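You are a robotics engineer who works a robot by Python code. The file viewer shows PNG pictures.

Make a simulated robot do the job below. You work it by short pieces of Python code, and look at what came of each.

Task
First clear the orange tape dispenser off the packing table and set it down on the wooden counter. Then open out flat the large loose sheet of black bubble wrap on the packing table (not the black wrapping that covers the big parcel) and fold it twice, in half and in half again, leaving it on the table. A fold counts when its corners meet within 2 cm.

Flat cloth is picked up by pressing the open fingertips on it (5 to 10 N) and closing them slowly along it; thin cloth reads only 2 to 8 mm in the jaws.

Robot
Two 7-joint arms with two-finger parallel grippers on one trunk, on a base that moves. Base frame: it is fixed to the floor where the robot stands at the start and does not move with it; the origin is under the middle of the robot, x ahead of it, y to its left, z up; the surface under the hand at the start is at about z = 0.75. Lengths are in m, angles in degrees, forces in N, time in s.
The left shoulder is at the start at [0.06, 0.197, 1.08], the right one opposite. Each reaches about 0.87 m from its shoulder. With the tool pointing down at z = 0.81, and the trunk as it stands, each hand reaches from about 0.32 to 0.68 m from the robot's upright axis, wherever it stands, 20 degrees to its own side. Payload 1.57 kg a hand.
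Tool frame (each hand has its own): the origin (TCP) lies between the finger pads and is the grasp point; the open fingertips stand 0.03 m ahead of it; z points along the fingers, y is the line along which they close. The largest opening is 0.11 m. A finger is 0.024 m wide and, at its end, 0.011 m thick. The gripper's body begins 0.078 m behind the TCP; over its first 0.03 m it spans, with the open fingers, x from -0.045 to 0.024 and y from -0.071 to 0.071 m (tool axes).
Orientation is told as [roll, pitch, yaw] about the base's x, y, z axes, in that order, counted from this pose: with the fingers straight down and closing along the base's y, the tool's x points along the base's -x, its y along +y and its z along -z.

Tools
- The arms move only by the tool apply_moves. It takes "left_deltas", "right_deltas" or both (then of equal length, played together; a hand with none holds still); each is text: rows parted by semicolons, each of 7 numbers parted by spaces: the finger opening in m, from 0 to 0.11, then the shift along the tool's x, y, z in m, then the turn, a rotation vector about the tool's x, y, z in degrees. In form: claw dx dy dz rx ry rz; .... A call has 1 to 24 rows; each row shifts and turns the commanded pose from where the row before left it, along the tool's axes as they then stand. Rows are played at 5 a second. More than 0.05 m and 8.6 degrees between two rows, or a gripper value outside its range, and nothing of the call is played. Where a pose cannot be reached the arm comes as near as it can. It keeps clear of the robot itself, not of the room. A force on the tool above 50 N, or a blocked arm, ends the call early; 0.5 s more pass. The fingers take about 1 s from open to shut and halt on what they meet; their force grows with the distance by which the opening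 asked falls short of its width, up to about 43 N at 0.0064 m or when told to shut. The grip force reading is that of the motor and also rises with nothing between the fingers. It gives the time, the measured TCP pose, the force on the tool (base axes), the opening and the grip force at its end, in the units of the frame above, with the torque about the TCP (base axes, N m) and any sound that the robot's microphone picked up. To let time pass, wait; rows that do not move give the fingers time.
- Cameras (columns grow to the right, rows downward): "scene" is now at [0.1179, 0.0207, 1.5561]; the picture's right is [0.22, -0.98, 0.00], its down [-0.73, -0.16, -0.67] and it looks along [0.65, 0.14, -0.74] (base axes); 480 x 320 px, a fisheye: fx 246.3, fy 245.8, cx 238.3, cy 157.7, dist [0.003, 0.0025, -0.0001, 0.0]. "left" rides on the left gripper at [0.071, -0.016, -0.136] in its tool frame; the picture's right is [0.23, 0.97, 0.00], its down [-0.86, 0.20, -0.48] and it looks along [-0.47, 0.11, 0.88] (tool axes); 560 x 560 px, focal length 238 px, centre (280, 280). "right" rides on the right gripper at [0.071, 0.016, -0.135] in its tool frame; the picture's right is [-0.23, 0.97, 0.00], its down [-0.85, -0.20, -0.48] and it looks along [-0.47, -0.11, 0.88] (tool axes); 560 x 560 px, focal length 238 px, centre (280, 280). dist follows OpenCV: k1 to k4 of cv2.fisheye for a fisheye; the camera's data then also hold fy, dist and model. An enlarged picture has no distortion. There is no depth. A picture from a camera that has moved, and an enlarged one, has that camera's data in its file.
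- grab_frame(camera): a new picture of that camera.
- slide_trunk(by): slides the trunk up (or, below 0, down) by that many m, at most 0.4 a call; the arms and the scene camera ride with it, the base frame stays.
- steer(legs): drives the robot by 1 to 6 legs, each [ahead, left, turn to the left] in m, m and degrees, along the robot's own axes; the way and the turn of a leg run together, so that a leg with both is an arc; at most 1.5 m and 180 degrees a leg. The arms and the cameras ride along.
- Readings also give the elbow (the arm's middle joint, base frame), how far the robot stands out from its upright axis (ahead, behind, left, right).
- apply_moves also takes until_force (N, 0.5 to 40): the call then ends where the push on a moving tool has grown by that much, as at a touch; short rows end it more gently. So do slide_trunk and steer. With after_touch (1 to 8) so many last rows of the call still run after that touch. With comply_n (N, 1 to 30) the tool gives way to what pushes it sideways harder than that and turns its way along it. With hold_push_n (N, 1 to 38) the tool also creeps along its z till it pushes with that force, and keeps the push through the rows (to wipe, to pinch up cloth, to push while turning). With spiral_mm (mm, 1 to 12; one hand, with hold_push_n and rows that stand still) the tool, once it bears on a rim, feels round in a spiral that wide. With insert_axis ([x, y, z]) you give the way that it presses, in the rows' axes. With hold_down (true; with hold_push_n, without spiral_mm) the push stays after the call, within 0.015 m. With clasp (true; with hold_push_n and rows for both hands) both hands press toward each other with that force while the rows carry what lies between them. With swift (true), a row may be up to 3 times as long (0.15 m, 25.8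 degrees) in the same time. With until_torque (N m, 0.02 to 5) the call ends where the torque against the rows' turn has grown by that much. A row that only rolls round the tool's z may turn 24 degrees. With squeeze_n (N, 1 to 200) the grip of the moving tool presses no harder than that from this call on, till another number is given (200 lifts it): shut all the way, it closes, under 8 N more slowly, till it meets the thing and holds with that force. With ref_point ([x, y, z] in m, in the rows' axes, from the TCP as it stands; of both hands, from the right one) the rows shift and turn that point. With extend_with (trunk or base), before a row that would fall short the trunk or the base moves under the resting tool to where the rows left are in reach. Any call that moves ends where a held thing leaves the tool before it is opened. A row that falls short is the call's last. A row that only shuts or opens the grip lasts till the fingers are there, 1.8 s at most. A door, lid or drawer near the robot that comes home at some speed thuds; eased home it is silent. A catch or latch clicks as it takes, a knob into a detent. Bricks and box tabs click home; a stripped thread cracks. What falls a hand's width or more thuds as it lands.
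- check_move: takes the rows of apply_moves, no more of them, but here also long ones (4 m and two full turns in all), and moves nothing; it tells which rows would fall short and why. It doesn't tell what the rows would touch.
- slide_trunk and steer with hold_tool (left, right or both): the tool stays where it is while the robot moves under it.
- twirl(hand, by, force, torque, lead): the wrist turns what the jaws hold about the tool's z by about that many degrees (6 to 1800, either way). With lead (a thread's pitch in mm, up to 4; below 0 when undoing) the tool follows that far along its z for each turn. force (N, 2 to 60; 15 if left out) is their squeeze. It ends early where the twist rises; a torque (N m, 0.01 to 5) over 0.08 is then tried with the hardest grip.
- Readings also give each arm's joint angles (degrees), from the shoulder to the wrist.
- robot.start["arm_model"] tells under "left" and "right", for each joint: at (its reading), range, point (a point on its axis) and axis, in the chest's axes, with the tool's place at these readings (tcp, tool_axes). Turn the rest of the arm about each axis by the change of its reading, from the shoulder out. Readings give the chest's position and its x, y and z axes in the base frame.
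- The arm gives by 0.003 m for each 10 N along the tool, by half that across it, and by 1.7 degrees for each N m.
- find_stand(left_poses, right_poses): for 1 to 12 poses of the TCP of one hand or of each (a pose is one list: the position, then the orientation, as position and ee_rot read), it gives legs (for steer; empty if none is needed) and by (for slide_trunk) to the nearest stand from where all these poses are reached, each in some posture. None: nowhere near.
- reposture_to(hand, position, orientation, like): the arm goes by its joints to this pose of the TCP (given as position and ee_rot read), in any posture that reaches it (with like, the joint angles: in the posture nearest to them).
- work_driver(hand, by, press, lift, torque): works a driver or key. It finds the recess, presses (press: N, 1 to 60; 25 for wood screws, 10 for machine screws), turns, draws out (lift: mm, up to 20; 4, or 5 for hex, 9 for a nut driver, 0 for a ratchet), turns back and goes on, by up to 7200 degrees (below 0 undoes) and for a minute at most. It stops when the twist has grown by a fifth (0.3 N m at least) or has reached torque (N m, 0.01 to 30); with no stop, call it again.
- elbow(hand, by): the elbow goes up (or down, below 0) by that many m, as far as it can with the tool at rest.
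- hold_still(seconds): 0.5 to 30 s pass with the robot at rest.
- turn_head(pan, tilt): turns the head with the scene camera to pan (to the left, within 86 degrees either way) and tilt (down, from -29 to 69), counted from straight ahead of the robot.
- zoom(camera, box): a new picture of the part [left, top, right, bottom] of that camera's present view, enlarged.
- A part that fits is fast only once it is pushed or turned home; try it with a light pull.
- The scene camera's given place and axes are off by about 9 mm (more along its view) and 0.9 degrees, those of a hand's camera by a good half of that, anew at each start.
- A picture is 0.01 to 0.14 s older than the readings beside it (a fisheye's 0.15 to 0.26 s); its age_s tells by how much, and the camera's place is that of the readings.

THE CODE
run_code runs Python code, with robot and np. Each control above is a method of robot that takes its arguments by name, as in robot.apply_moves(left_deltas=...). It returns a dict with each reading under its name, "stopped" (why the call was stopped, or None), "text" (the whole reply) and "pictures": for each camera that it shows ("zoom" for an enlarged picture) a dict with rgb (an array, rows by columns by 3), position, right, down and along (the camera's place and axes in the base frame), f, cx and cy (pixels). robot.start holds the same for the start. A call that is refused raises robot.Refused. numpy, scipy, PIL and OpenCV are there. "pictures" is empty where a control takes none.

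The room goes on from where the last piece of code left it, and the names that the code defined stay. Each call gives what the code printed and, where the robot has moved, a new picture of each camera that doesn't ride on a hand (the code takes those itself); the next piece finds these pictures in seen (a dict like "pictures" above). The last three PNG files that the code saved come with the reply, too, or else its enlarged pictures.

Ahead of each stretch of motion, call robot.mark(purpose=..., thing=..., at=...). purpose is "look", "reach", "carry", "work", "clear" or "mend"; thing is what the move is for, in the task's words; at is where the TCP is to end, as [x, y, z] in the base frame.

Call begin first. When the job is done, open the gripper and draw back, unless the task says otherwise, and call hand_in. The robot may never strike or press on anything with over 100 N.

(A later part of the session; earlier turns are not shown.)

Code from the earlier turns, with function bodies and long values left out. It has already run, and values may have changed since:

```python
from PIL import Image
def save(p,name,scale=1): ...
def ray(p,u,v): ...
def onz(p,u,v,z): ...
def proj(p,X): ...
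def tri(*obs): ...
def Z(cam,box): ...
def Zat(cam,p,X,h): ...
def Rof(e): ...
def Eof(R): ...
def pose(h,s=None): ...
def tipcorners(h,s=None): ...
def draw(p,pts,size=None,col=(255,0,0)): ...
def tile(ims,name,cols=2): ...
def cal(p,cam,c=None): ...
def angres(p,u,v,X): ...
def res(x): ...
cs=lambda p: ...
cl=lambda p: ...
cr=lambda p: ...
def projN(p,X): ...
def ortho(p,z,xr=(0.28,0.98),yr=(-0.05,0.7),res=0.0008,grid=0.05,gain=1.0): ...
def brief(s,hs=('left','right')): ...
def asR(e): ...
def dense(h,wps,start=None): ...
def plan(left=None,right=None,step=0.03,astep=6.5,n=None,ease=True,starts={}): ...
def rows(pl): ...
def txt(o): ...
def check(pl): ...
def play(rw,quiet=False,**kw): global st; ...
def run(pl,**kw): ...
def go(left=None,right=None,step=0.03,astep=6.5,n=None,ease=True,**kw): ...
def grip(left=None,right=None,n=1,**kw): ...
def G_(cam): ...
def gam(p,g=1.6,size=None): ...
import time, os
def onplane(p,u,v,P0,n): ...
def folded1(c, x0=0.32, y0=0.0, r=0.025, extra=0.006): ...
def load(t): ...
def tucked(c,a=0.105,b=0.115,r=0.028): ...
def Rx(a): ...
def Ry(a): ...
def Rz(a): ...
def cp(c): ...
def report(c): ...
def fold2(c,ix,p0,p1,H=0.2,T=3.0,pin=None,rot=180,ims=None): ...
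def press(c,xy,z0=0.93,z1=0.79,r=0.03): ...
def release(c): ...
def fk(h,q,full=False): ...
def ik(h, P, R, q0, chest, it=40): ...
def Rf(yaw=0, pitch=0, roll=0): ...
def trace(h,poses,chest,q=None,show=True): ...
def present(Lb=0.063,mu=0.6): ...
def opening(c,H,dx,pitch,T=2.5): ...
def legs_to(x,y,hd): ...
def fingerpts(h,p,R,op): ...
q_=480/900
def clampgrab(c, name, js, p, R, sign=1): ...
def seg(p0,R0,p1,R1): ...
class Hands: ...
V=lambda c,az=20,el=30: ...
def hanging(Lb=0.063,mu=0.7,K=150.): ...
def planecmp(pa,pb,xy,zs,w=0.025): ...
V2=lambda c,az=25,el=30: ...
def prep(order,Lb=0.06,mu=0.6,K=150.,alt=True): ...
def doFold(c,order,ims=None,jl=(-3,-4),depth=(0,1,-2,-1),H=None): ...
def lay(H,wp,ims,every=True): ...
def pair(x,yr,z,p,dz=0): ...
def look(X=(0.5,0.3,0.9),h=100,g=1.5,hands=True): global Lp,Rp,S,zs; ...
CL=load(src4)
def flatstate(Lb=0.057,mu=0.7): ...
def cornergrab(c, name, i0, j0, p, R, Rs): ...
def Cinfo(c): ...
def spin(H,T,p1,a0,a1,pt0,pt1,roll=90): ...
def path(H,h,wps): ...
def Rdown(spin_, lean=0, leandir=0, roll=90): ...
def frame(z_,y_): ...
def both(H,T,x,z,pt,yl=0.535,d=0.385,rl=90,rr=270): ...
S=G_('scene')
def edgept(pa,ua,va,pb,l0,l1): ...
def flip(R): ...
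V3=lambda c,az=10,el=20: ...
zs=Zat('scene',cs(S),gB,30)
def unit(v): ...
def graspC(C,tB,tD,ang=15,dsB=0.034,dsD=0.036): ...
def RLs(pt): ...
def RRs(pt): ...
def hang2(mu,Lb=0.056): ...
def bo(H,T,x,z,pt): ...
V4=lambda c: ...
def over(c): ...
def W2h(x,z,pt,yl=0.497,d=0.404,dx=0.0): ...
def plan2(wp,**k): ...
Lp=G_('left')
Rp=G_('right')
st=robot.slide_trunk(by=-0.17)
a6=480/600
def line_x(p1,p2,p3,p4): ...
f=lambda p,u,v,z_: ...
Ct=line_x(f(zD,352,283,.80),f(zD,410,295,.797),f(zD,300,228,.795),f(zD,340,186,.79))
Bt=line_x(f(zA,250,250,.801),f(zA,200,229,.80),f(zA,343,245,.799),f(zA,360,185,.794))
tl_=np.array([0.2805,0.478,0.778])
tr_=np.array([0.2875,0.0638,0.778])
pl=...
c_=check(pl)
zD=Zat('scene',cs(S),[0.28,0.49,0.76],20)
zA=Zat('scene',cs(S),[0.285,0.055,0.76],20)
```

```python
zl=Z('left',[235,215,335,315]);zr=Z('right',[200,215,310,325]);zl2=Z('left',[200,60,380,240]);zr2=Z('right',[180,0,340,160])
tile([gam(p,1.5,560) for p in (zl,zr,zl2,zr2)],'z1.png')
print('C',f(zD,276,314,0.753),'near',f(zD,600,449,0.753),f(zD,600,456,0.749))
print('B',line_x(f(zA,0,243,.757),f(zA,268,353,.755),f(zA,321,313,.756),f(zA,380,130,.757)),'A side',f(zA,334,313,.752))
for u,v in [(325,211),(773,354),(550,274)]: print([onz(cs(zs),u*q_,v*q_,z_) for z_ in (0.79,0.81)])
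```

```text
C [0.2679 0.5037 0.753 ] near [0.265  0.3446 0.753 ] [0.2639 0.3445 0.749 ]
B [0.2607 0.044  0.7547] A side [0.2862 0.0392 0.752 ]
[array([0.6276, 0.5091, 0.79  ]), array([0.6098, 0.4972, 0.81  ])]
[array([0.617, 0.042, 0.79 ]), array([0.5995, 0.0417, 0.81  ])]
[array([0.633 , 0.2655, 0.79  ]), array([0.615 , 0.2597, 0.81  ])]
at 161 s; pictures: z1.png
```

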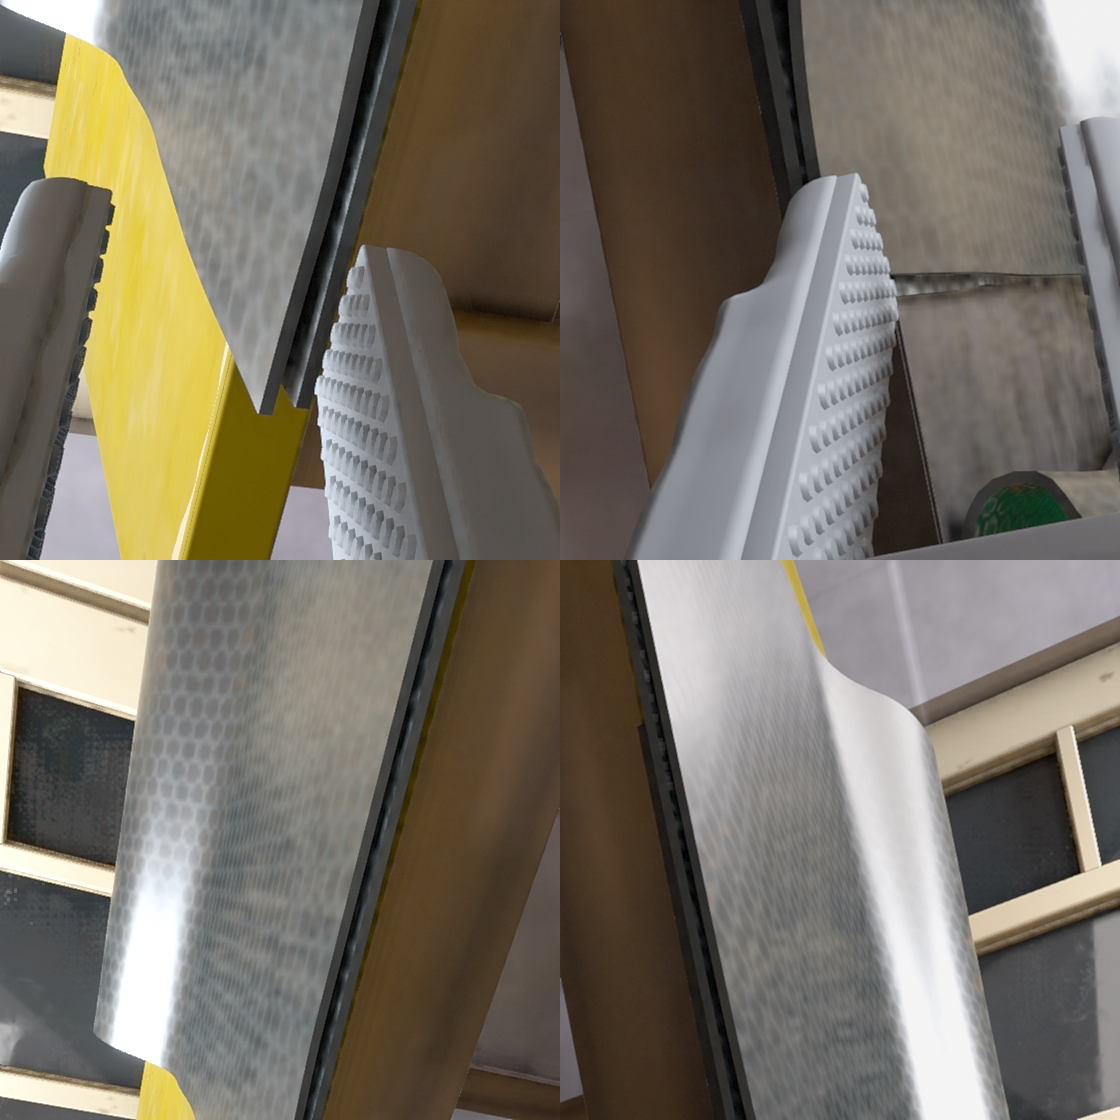

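```python
def prepA(Lb=0.056,mu=0.35,mus=0.7,K=150.,alt=True,nu=26,nv=15):
    c=CL.Cloth(Lb=Lb,L=0.461,nv=nv,W=0.79,nu=nu,mu=mu,mus=mus,K=K,alt=alt,h=0.005);folded1(c,x0=0.264,y0=0.043,extra=0.0055);c.run(1.2);return c
def fold2path(y0,y1,H,x=0.275,z0=0.753,z1=0.78,rexp=1.0,dx=0.0):
    def f(t):
        a=np.pi*t;p=np.array([x+dx*np.sin(a),y0+(y1-y0)*(1-np.cos(a))/2,z0+(z1-z0)*t+H*np.sin(a)]);return p,Rx(180*t**rexp)
    return f
def simfold(c,ims,jl=(-3,-4),H=0.15,rexp=1.0,dx=0.0,hold=True):
    I=c.I
    if hold: c.grab('R',[I[i,j] for i in (0,1,-2,-1) for j in (0,1)],np.zeros(3),np.eye(3))
    ix=[I[i,j] for i in (0,1,-2,-1) for j in jl];p0=c.X[ix].mean(0);c.grab('L',ix,p0,np.eye(3))
    f=fold2path(p0[1],0.547-p0[1],H,p0[0],p0[2],p0[2]+0.022,rexp,dx)
    for k_ in range(4):
        c.run(0.65,L=lambda t:f((k_+t)/4));ims.append(c.view(20,25,240,sc=1.3,c=(0.45,0.27,0.82)))
    c.run(0.4);del c.grips['R'];c.run(0.5);report(c);release(c);report(c);ims.append(c.view(20,25,240,sc=1.3,c=(0.45,0.27,0.82)))
cA0=prepA();print(cA0.corners(),cA0.X[:,0].max())
ims=[];t0=time.time()
for kw in (dict(),dict(H=0.19),dict(H=0.19,dx=0.04),dict(jl=(-2,-3),H=0.2,rexp=0.75)):
    c=cp(cA0);print(kw);simfold(c,ims,**kw)
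print(time.time()-t0);tile(ims,'z1.png',5)
```

```text
[[0.2638 0.0431 0.7308]
 [0.2635 0.504  0.7314]
 [0.2689 0.043  0.7276]
 [0.2686 0.504  0.7284]] 0.6403208590028986
{}
corners [[0.267, 0.038, 0.73], [0.264, 0.043, 0.765], [0.27, 0.041, 0.725], [0.272, 0.043, 0.773]] max3d 0.048 tube ends [[0.649, 0.077, 0.772], [0.631, 0.072, 0.823]] zmax 0.846 v 0.043
corners [[0.267, 0.034, 0.737], [0.267, 0.028, 0.753], [0.267, 0.039, 0.732], [0.261, 0.056, 0.758]] max3d 0.031 tube ends [[0.649, 0.078, 0.772], [0.624, 0.074, 0.827]] zmax 0.845 v 0.102
{'H': 0.19}
corners [[0.269, 0.037, 0.727], [0.265, 0.043, 0.766], [0.272, 0.041, 0.723], [0.273, 0.044, 0.775]] max3d 0.052 tube ends [[0.648, 0.088, 0.773], [0.629, 0.083, 0.826]] zmax 0.848 v 0.030
corners [[0.268, 0.034, 0.736], [0.269, 0.027, 0.753], [0.268, 0.04, 0.731], [0.262, 0.054, 0.758]] max3d 0.031 tube ends [[0.649, 0.088, 0.771], [0.623, 0.084, 0.828]] zmax 0.845 v 0.000
{'H': 0.19, 'dx': 0.04}
corners [[0.263, 0.041, 0.734], [0.26, 0.044, 0.759], [0.267, 0.043, 0.73], [0.267, 0.043, 0.765]] max3d 0.035 tube ends [[0.65, 0.057, 0.772], [0.63, 0.045, 0.818]] zmax 0.842 v 0.030
corners [[0.265, 0.038, 0.739], [0.263, 0.033, 0.752], [0.267, 0.043, 0.733], [0.259, 0.059, 0.758]] max3d 0.031 tube ends [[0.65, 0.057, 0.772], [0.625, 0.049, 0.823]] zmax 0.841 v 0.000
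{'jl': (-2, -3), 'H': 0.2, 'rexp': 0.75}
corners [[0.265, 0.038, 0.734], [0.265, 0.043, 0.766], [0.269, 0.041, 0.729], [0.271, 0.043, 0.771]] max3d 0.042 tube ends [[0.65, 0.081, 0.772], [0.633, 0.068, 0.818]] zmax 0.842 v 0.040
corners [[0.267, 0.035, 0.737], [0.266, 0.028, 0.752], [0.268, 0.04, 0.732], [0.26, 0.054, 0.758]] max3d 0.030 tube ends [[0.65, 0.081, 0.772], [0.624, 0.071, 0.825]] zmax 0.843 v 0.001
70.9850480556488
at 161 s; pictures: z1.png
```

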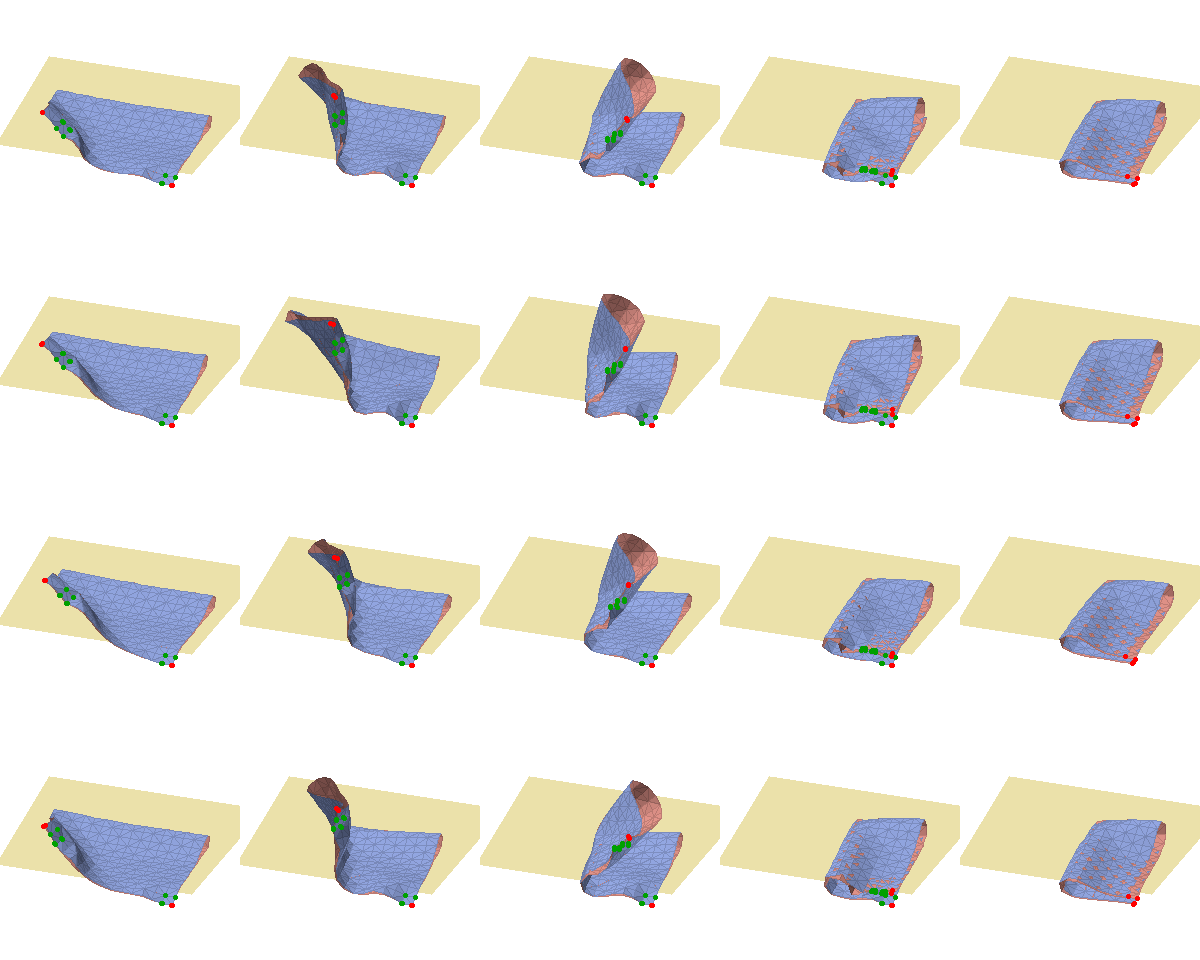

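```python
RL2=Rf(20,0,-90);RR2=Rf(45,0,90)
gL2=np.array([0.277,0.432,0.752]);gR2=np.array([0.267,0.052,0.753])
def fpose(t,H=0.17,dx=0.04,y1=0.116,x1=0.274,z1=0.79):
    a=np.pi*t;s_=(1-np.cos(a))/2
    return np.array([gL2[0]+(x1-gL2[0])*s_+dx*np.sin(a),gL2[1]+(y1-gL2[1])*s_,gL2[2]+(z1-gL2[2])*t+H*np.sin(a)]),Rx(180*t)@RL2
print(st['chest position'])
ch=(-0.2095,-0.0128,1.115,0.1)
q,_=trace('left',[pose('left'),(gL2,RL2)]+[fpose(t) for t in (.25,.5,.75,1)],ch)
wl=[(gL2-0.058*RL2[:,2],RL2,0.04),(gL2,RL2,0.04)];wr=[(gR2-0.052*RR2[:,2],RR2,0.04),(gR2,RR2,0.04)]
ts=np.arange(1,13)/12
c_=check(plan(left=wl+[fpose(t) for t in ts],right=wr+[(gR2,RR2)]*12))
```

```text
[-0.2071, -0.0104, 1.1161]
l [0.215 0.478 0.774] err 0.000 0.0 [106.  97.  37.  98.  70.  42. -90.] elbow [-0.22  0.48  1.05]
l [0.277 0.432 0.752] err 0.000 0.0 [  92.  113.   37.  101.  114.   65. -134.] elbow [-0.14  0.46  0.97]
l [0.305 0.386 0.882] err 0.000 0.0 [  68.   90.   28.  114.  126.   95. -169.] elbow [-0.02  0.47  1.08]
l [0.316 0.274 0.941] err 0.046 10.5 [  13.   65.  -11.  123.  161.  111. -169.] elbow [0.14 0.25 1.22]
l [0.303 0.162 0.901] err 0.086 27.4 [ -32.   72.  -57.  133.  161.  111. -169.] elbow [0.12 0.05 1.19]
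l [0.274 0.116 0.79 ] err 0.108 36.7 [ -82.  102.  -75.  135.  161.   71. -169.] elbow [-0.07 -0.11  1.04]
41 rows: left hand would fall short: row 12, 13, 14, 15, 16, 17, 18, 19, 20, 21, 22, 23, 24 (row 12: joint 6, 7 at its end (1 is at the shoulder); short by 0.011 m and 4.0 degrees; another posture of the arm reaches the last pose; with extend_with the robot looks for a place from which the rows are in reach)
at 161 s; pictures: scene
```

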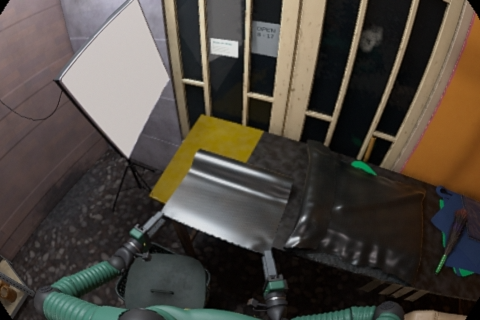

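```python
for yw in (20,10):
    RL2=Rf(yw,0,-270)
    q,_=trace('left',[pose('left'),([0.21,0.45,0.76],Rf(8,5,-170)),([0.21,0.43,0.755],Rf(15,2,-250)),(gL2,RL2)]+[fpose(t) for t in (.25,.5,.75,1)],ch)
    wl=[([0.21,0.45,0.765],Rf(5,5,-180),0.035),(gL2-0.058*RL2[:,2],RL2,0.04),(gL2,RL2,0.04)];wr=[pose('right'),(gR2-0.052*RR2[:,2],RR2,0.04),(gR2,RR2,0.04)]
    c_=check(plan(left=wl+[fpose(t) for t in ts],right=wr+[(gR2,RR2)]*12))
```

```text
l [0.215 0.478 0.774] err 0.000 0.0 [106.  97.  37.  98.  70.  42. -90.] elbow [-0.22  0.48  1.05]
l [0.21 0.45 0.76] err 0.000 0.0 [ 98.  98.  27. 107. 100.  60. -37.] elbow [-0.18  0.49  1.04]
l [0.21  0.43  0.755] err 0.000 0.0 [ 98. 104.  26. 109. 107.  68.  32.] elbow [-0.18  0.48  1.01]
l [0.277 0.432 0.752] err 0.000 0.0 [ 92. 112.  36. 101. 114.  66.  46.] elbow [-0.14  0.46  0.97]
l [0.305 0.386 0.882] err 0.000 0.0 [ 90. 106.  43. 114. 110.  71.  -2.] elbow [-0.13  0.47  1.01]
l [0.316 0.274 0.941] err 0.000 0.0 [ 84. 105.  46. 122. 104.  69. -51.] elbow [-0.1   0.47  1.01]
l [0.303 0.162 0.901] err 0.000 0.0 [ 75. 107.  41. 123. 103.  65. -99.] elbow [-0.05  0.46  1.  ]
l [0.274 0.116 0.79 ] err 0.000 0.0 [  63.  108.   31.  118.  110.   68. -142.] elbow [-0.01  0.43  0.99]
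70 rows: every row is in reach
l [0.215 0.478 0.774] err 0.000 0.0 [106.  97.  37.  98.  70.  42. -90.] elbow [-0.22  0.48  1.05]
l [0.21 0.45 0.76] err 0.000 0.0 [ 98.  98.  27. 107. 100.  60. -37.] elbow [-0.18  0.49  1.04]
l [0.21  0.43  0.755] err 0.000 0.0 [ 98. 104.  26. 109. 107.  68.  32.] elbow [-0.18  0.48  1.01]
l [0.277 0.432 0.752] err 0.000 0.0 [ 90. 107.  33.  98. 105.  62.  59.] elbow [-0.13  0.47  1.  ]
l [0.305 0.386 0.882] err 0.000 0.0 [ 89.  95.  41. 117. 114.  65.   5.] elbow [-0.12  0.49  1.06]
l [0.316 0.274 0.941] err 0.000 0.0 [ 82.  95.  46. 130. 120.  69. -54.] elbow [-0.08  0.48  1.07]
l [0.303 0.162 0.901] err 0.000 0.0 [  70.  104.   42.  130.  120.   74. -108.] elbow [-0.03  0.45  1.02]
l [0.274 0.116 0.79 ] err 0.000 0.0 [  59.  112.   32.  119.  119.   80. -149.] elbow [0.01 0.41 0.97]
70 rows: every row is in reach
at 161 s; pictures: scene
```

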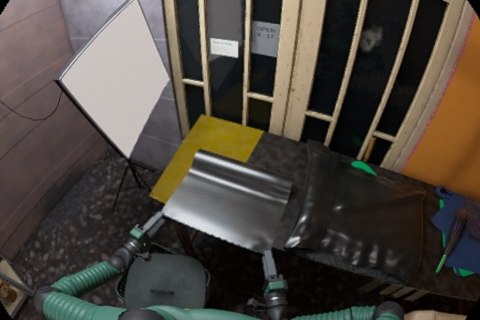

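```python
RL2=Rf(20,0,-270)
pL,_=pose('left');preL=gL2-0.062*RL2[:,2];preR=gR2-0.055*RR2[:,2]
pl=plan(left=[(pL*2/3+preL/3+[-0.003,0,0],Rf(3,5,-150),0.034),(pL/3+preL*2/3+[-0.003,0,0],Rf(12,3,-210),0.037),(preL,RL2,0.04)],right=[(pose('right')[0]*.6+preR*.4,Rf(35,4,90),0.035),(pose('right')[0]*.25+preR*.75,Rf(41,1,90),0.038),(preR,RR2,0.04)],n=23,ease=False)
print([np.abs(np.linalg.norm(np.array(rows(v))[:,4:],axis=1)).max() for v in pl.values()])
robot.mark(purpose='reach',thing='black bubble wrap sheet',at=list(gL2))
run(pl)
S=G_('scene');zl=Z('left',[210,170,370,330]);zr=Z('right',[200,170,360,330])
zD=Zat('scene',cs(S),[0.27,0.46,0.76],20);zA=Zat('scene',cs(S),[0.27,0.055,0.76],20)
ims=[draw(cl(zl),fingerpts('left',gL2,RL2,0.04),560),draw(cr(zr),fingerpts('right',gR2,RR2,0.04),560),gam(zD,1.5,560),gam(zA,1.5,560)];tile(ims,'z1.png')
```

```text
[np.float64(7.979963790150304), np.float64(1.0775989013106473)]
t 166.2 stopped None
left [0.2193, 0.4099, 0.7524] [90.2, -0.1, -69.9] F [-0.4, 0.2, -1.3] open 0.0397 grip 0.0 J [113.1, 118.2, 33.0, 110.3, 100.0, 56.9, 39.5]
right [0.2281, 0.0126, 0.753] [89.9, 0.5, -45.0] F [0.2, 0.2, 0.2] open 0.0394 grip 0.0 J [34.9, 107.6, 27.4, 109.3, -71.9, -71.0, 48.1]
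left joints allow a turn about the tool's z of: [250.0, -130.0] | right joints allow a turn about the tool's z of: [130.0, -250.0] | robot x, y, heading: [-0.2095, -0.0128, 0.1]
at 166 s; pictures: scene, z1.png
```

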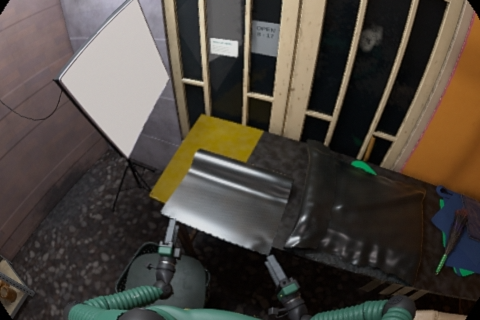

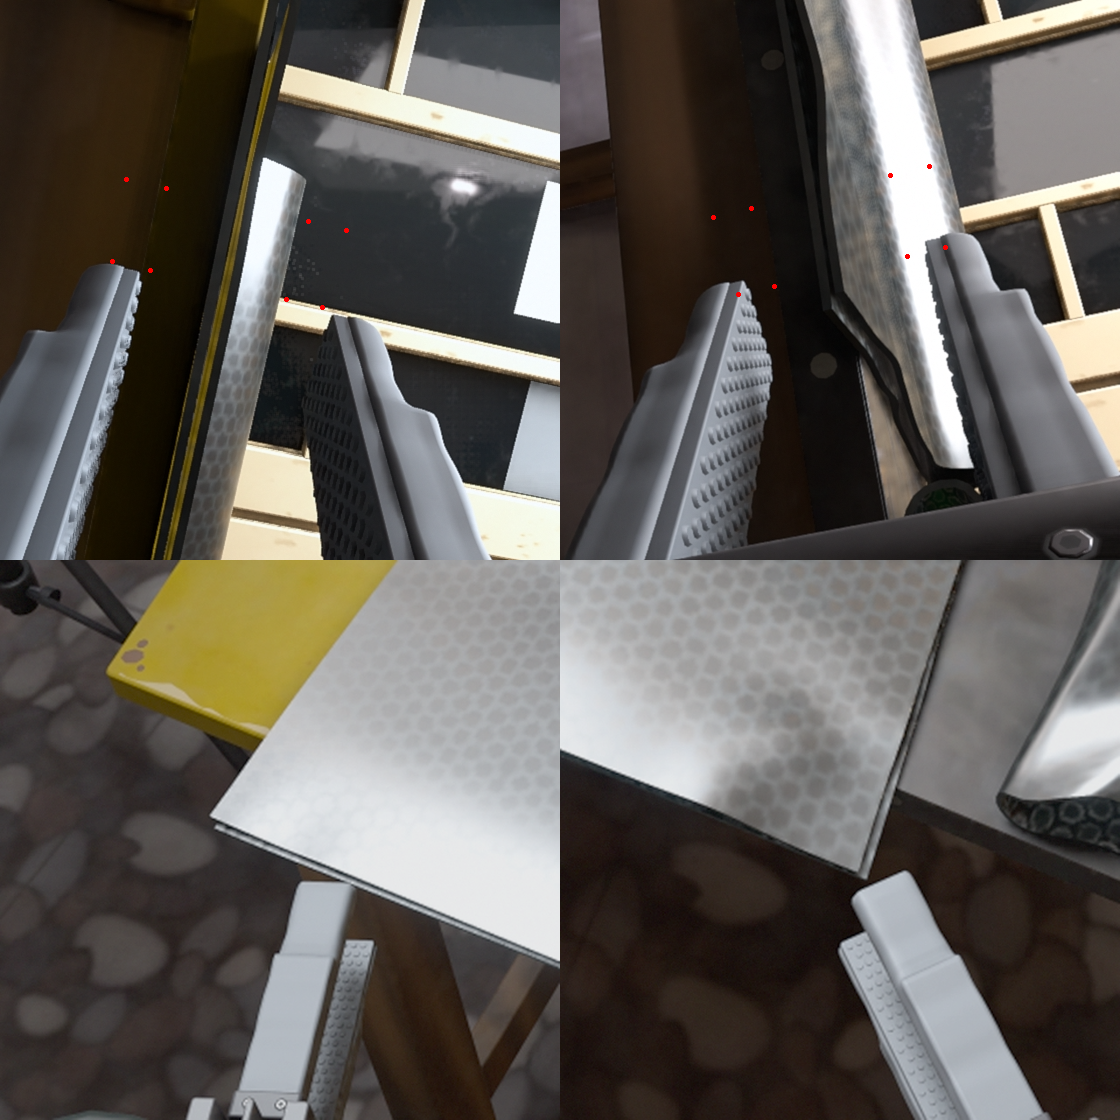

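```python
a56=480/560;g_=lambda p,u,v,z_:onz(cs(p),u*a56,v*a56,z_)
print('A',tri((cs(zA),305*a56,320*a56),(cr(zr),266,314)),'B',g_(zA,300,311,0.754),'C',g_(zD,211,257,0.755),'D',g_(zD,215,266,0.75))
robot.mark(purpose='reach',thing='black bubble wrap sheet',at=list(gL2))
go(left=[(gL2,RL2)],right=[(gR2,RR2)],step=0.014,quiet=True)
grip(left=0,right=0,squeeze_n=35)
S=G_('scene');zl=Z('left',[210,190,370,350]);zr=Z('right',[200,190,360,350])
zD=Zat('scene',cs(S),[0.27,0.46,0.76],20);zA=Zat('scene',cs(S),[0.27,0.055,0.76],20)
tile([gam(p,1.5,500) for p in (zl,zr,zD,zA)],'z1.png')
```

```text
A (array([0.2607, 0.0397, 0.7508]), [0.0015, 0.0015]) B [0.2614 0.0439 0.754 ] C [0.2668 0.5021 0.755 ] D [0.2657 0.5005 0.75  ]
t 169.5 stopped None
left [0.2774, 0.4329, 0.7533] [90.2, -0.2, -70.0] F [1.7, -0.5, 3.3] open 0.0059 grip 40.4 J [105.4, 121.5, 42.5, 102.6, 104.7, 52.2, 39.6]
right [0.2675, 0.0534, 0.7529] [90.1, -0.3, -45.0] F [-0.9, -0.7, 1.2] open 0.0055 grip 41.8 J [28.9, 109.1, 34.3, 102.3, -67.2, -66.6, 48.8]
left joints allow a turn about the tool's z of: [260.0, -130.0] | right joints allow a turn about the tool's z of: [130.0, -260.0] | robot x, y, heading: [-0.2095, -0.0128, 0.1]
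at 170 s; pictures: scene, z1.png
```

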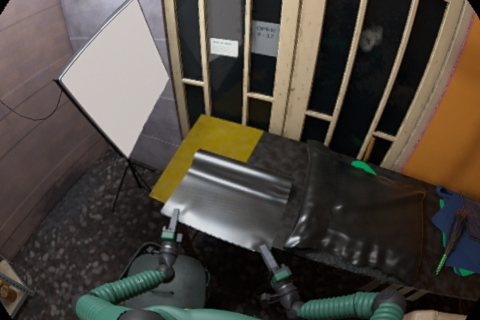

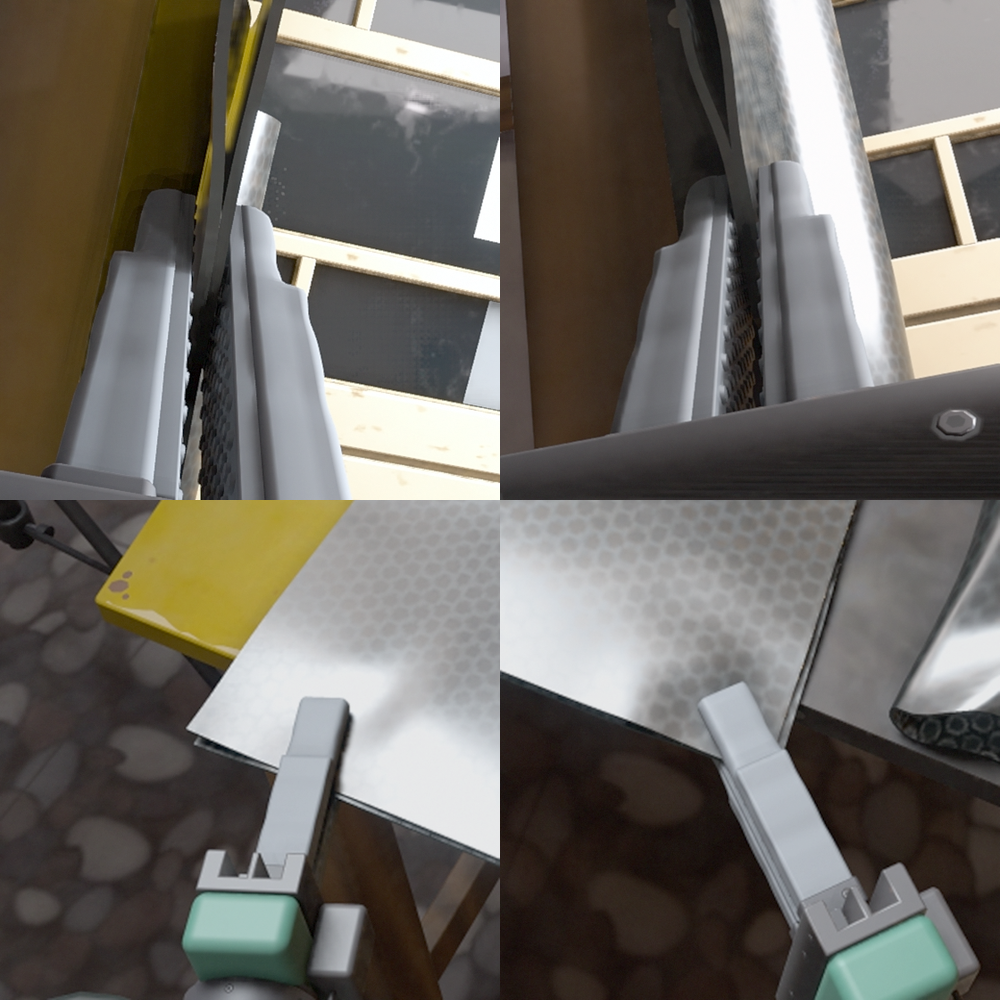

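```python
robot.mark(purpose='work',thing='black bubble wrap sheet',at=[0.274,0.116,0.79])
pl=plan(left=[fpose(t) for t in np.arange(1,8)/12],step=0.025,astep=6)
run(pl,squeeze_n=25)
look((0.45,0.28,0.82),80)
```

```text
t 174.3 stopped None
left [0.312, 0.2338, 0.9385] [-142.4, 65.2, 34.8] F [-0.8, 0.3, -0.4] open 0.0061 grip 27.4 J [85.8, 109.5, 46.8, 124.5, 100.4, 62.0, -68.9]
left joints allow a turn about the tool's z of: [130.0, -240.0] | robot x, y, heading: [-0.2095, -0.0128, 0.1]
at 175 s; pictures: scene, z2.png, z1.png
```

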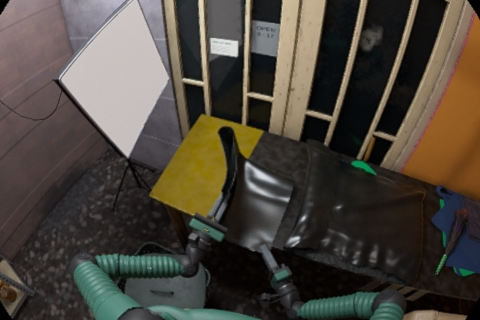

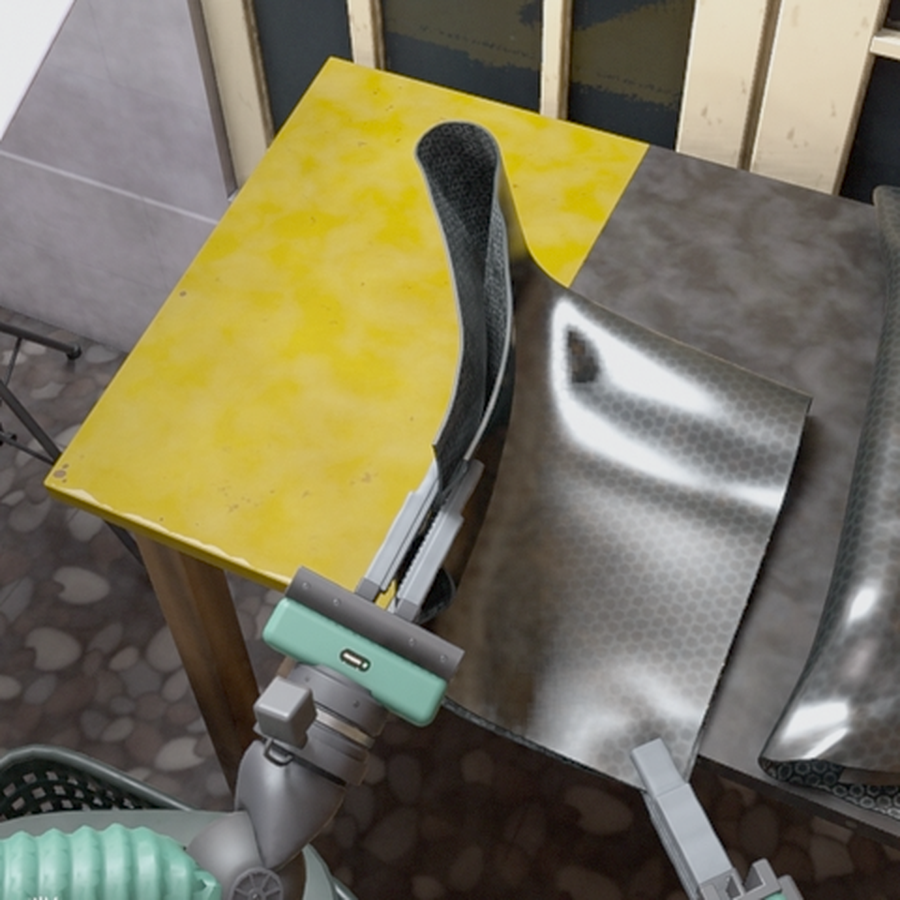

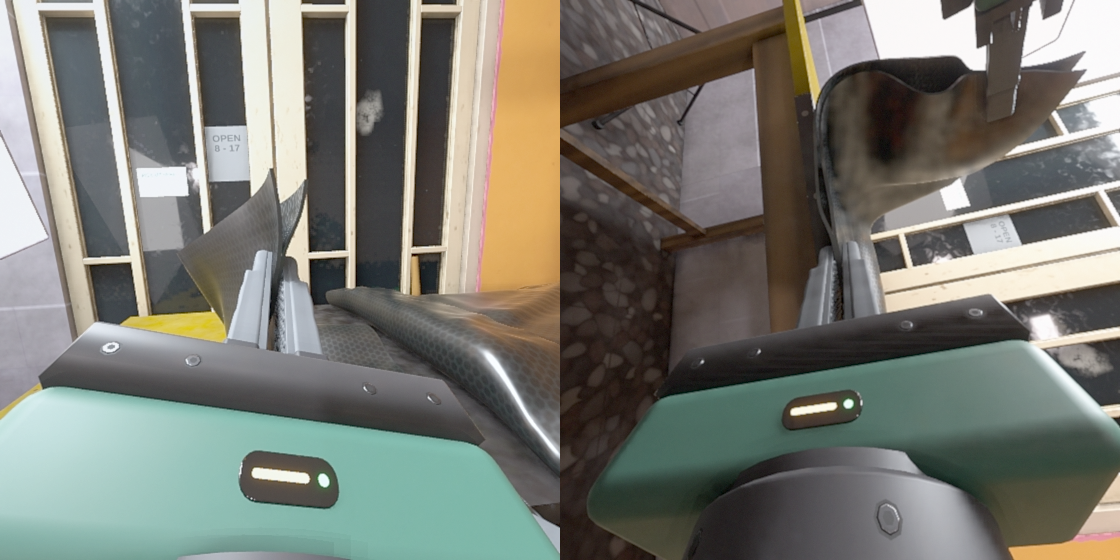

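```python
zr=Z('right',[230,30,540,300]);gam(zr,1.8,900).save('z2.png');RP_half=Rp;zs_half=zs
def half(c):
    I=c.I;c.grab('R',[I[i,j] for i in (0,1,-2,-1) for j in (0,1)],np.zeros(3),np.eye(3))
    ix=[I[i,j] for i in (0,1,-2,-1) for j in (-3,-4)];p0=c.X[ix].mean(0);c.grab('L',ix,p0,np.eye(3))
    f=fold2path(p0[1],0.547-p0[1],0.17,p0[0],p0[2],p0[2]+0.016,1.0,0.04);c.run(1.6,L=lambda t:f(t*7/12));c.run(0.3);return f
def deltas(c):
    C=c.corners();L1,L2,L3,L4=C[2],C[0],C[1],C[3];print('  2-1',(L2-L1).round(3),'3-1',(L3-L1).round(3),'4-1',(L4-L1).round(3),'L1',L1.round(3))
t0=time.time();ims=[]
cH=prepA(mu=0.4,mus=0.6);fH=half(cH)
for nm in ('open now','hold'):
    c=cp(cH)
    if nm=='open now': del c.grips['R'];c.run(0.6);deltas(c)
    c.run(1.2,L=lambda t:fH(7/12+t*5/12));c.grips.pop('R',None);c.run(0.6);deltas(c);ims.append(c.view(0,5,400,sc=3,c=(0.27,0.16,0.78)));release(c);print(nm);deltas(c);ims.append(c.view(0,5,400,sc=3,c=(0.27,0.16,0.78)))
print(time.time()-t0);tile(ims,'z1.png',4)
```

```text
2-1 [ 0.006 -0.01   0.007] 3-1 [0.036 0.207 0.248] 4-1 [0.042 0.214 0.248] L1 [0.271 0.024 0.739]
  2-1 [ 0.001 -0.01   0.017] 3-1 [-0.018  0.033  0.028] 4-1 [-0.011  0.033  0.034] L1 [0.278 0.01  0.726]
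open now
  2-1 [ 0.005 -0.01   0.012] 3-1 [-0.014  0.026  0.019] 4-1 [-0.017  0.049  0.027] L1 [0.276 0.01  0.733]
  2-1 [-0.006 -0.002  0.005] 3-1 [-0.013  0.002  0.025] 4-1 [-0.006  0.001  0.03 ] L1 [0.269 0.043 0.723]
hold
  2-1 [-0.001 -0.006  0.007] 3-1 [-0.008 -0.008  0.02 ] 4-1 [-0.014  0.023  0.025] L1 [0.266 0.043 0.732]
36.49418354034424
at 175 s; pictures: z2.png, z1.png
```

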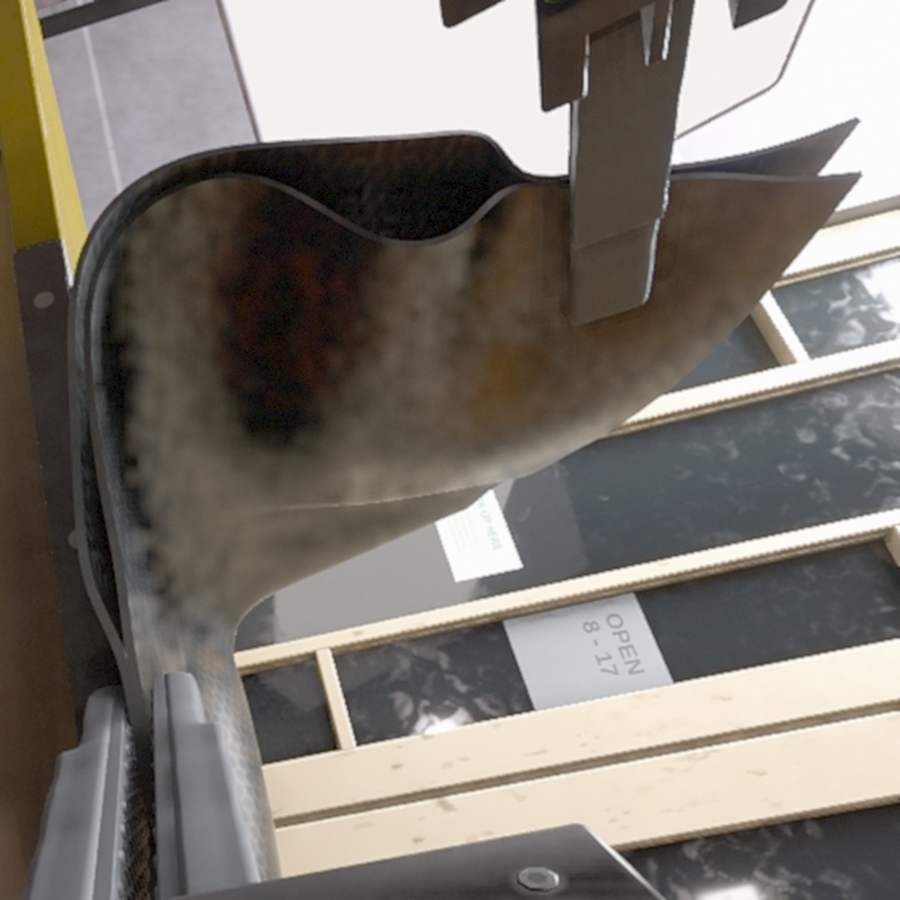

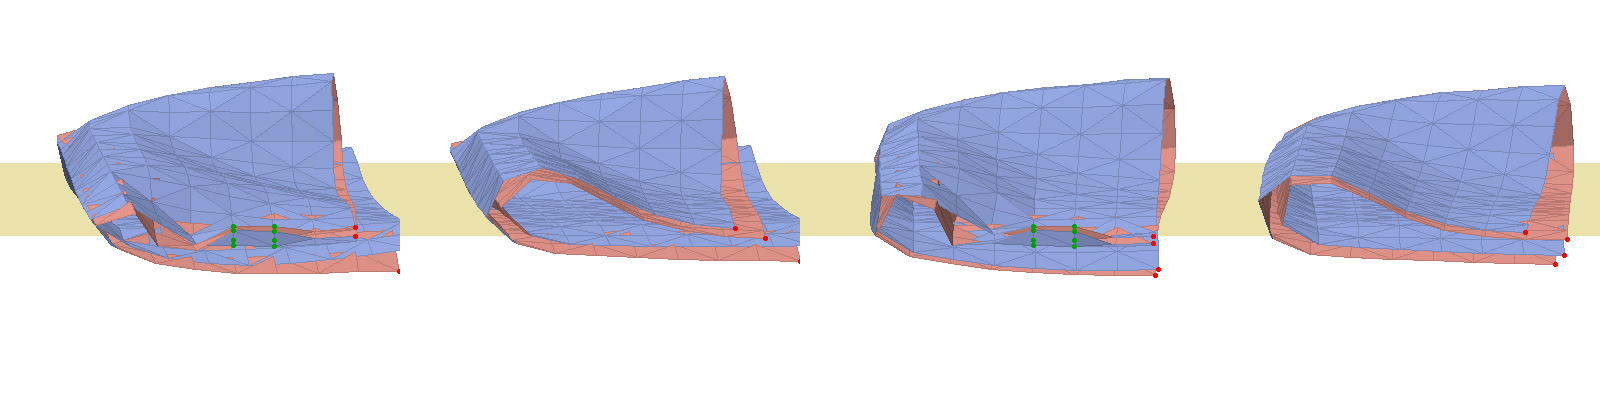

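```python
robot.mark(purpose='work',thing='black bubble wrap sheet',at=list(gR2))
grip(right=0.02,n=3)
S=G_('scene');zr=Z('right',[230,30,540,300]);zA=Zat('scene',cs(S),[0.285,0.05,0.76],20);zr2=Z('right',[200,190,360,350]);zs=Zat('scene',cs(S),(0.45,0.2,0.82),70)
tile([gam(p,1.6,600) for p in (zr,zA,zr2,zs)],'z1.png')
```

```text
t 175.7 stopped None
right [0.2676, 0.0533, 0.7524] [90.0, -0.3, -45.1] F [-0.2, -1.1, 0.1] open 0.0207 grip 0.0 J [29.0, 109.1, 34.3, 102.5, -67.1, -66.7, 48.5]
right joints allow a turn about the tool's z of: [130.0, -260.0] | robot x, y, heading: [-0.2095, -0.0128, 0.1]
at 176 s; pictures: scene, z1.png
```

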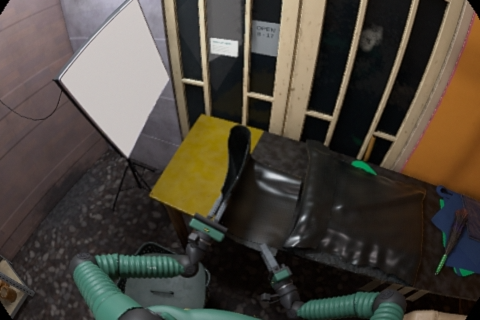

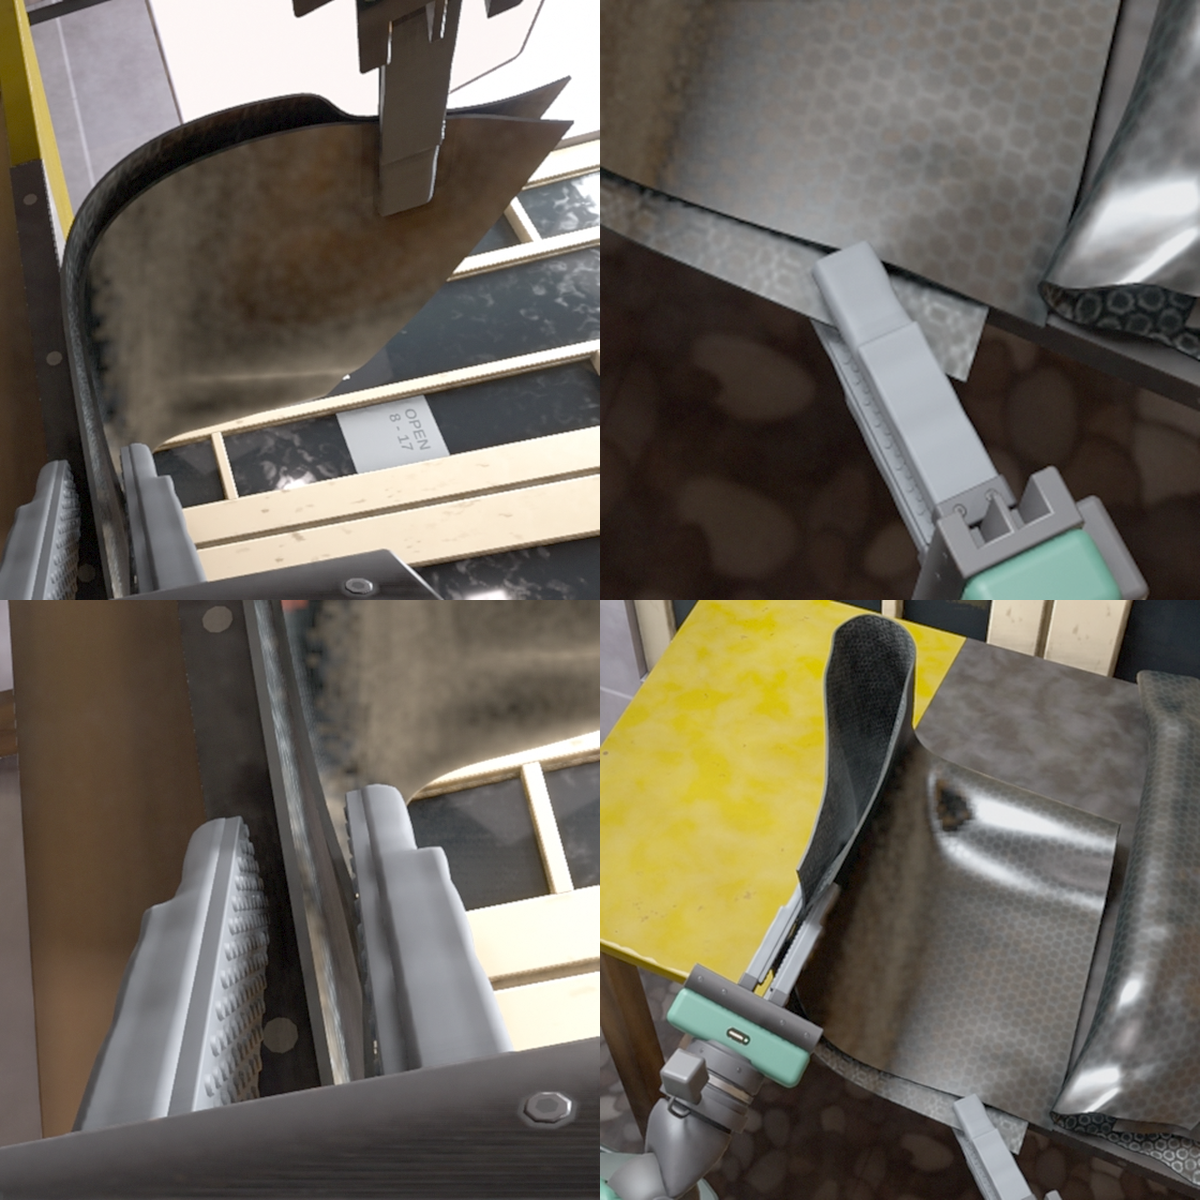

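```python
import inspect
print(pose('left'), pose('right'))
S=G_('scene'); Lp=G_('left'); Rp=G_('right')
from PIL import Image
Image.fromarray(S['rgb']).resize((960,640)).save('s.png')
Image.fromarray(np.hstack([Lp['rgb'],Rp['rgb']])).save('h.png')
```

```text
<lambda> (p)
<lambda> (p)
<lambda> (p)
(array([0.3122, 0.2337, 0.9382]), array([[-0.3393, -0.0042,  0.9407],
       [-0.2438, -0.9654, -0.0923],
       [ 0.9085, -0.2607,  0.3266]])) (array([0.2676, 0.0533, 0.7524]), array([[-0.7059, -0.0037,  0.7083],
       [ 0.7083,  0.0037,  0.7059],
       [-0.0052,  1.    , -0.    ]]))
at 176 s; pictures: s.png, h.png
```

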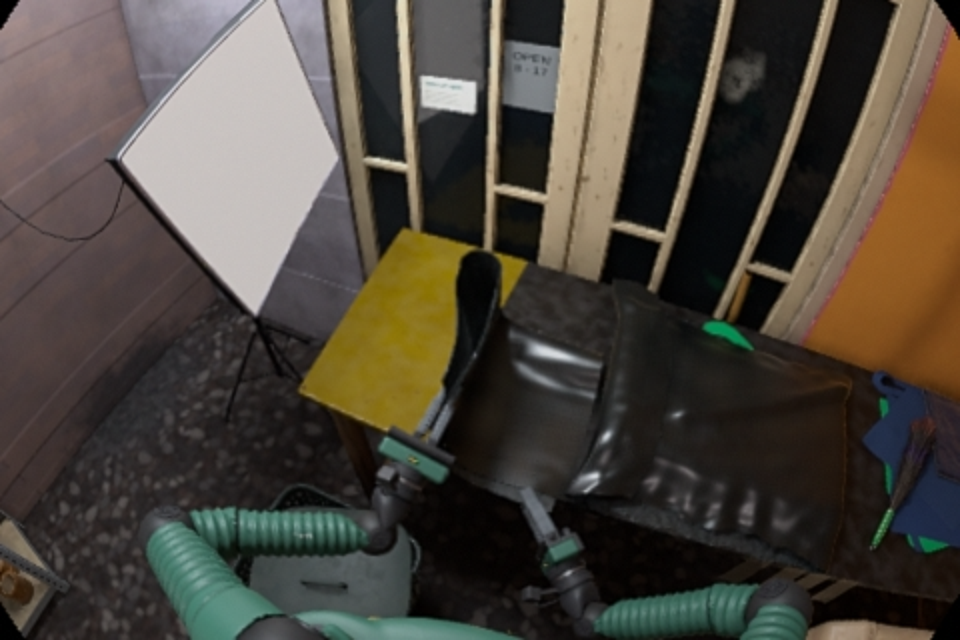

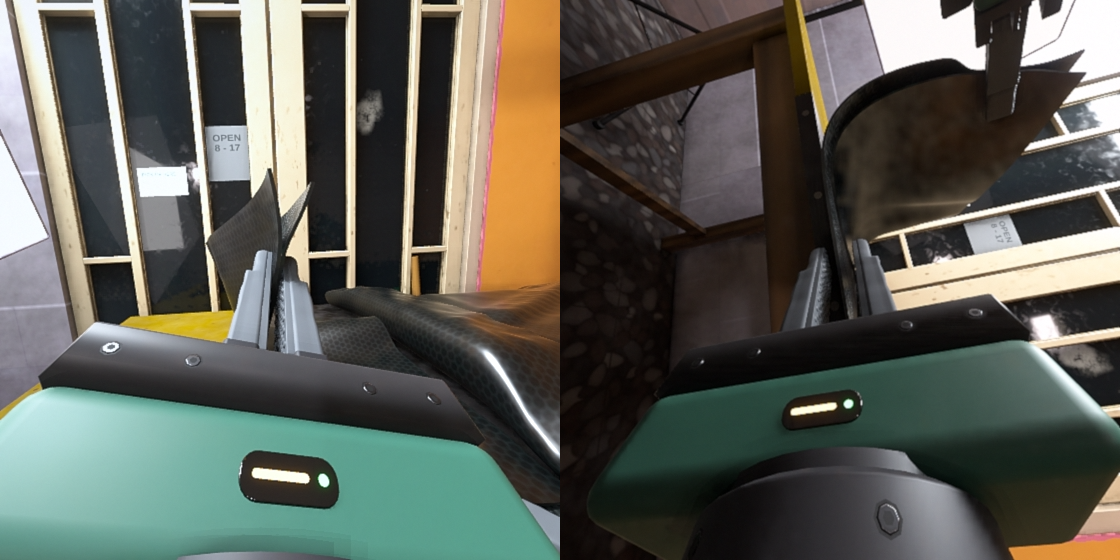

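```python
zA=Zat('scene',cs(S),[0.30,0.06,0.755],42)
zB=Zat('scene',cs(S),[0.46,0.12,0.78],75)
im1=gam(zA,1.9,900); im2=gam(zB,1.9,900)
print(type(im1))
(im1 if hasattr(im1,'save') else Image.fromarray(im1)).save('z1.png')
(im2 if hasattr(im2,'save') else Image.fromarray(im2)).save('z2.png')
```

```text
<class 'PIL.Image.Image'>
at 176 s; pictures: z1.png, z2.png
```

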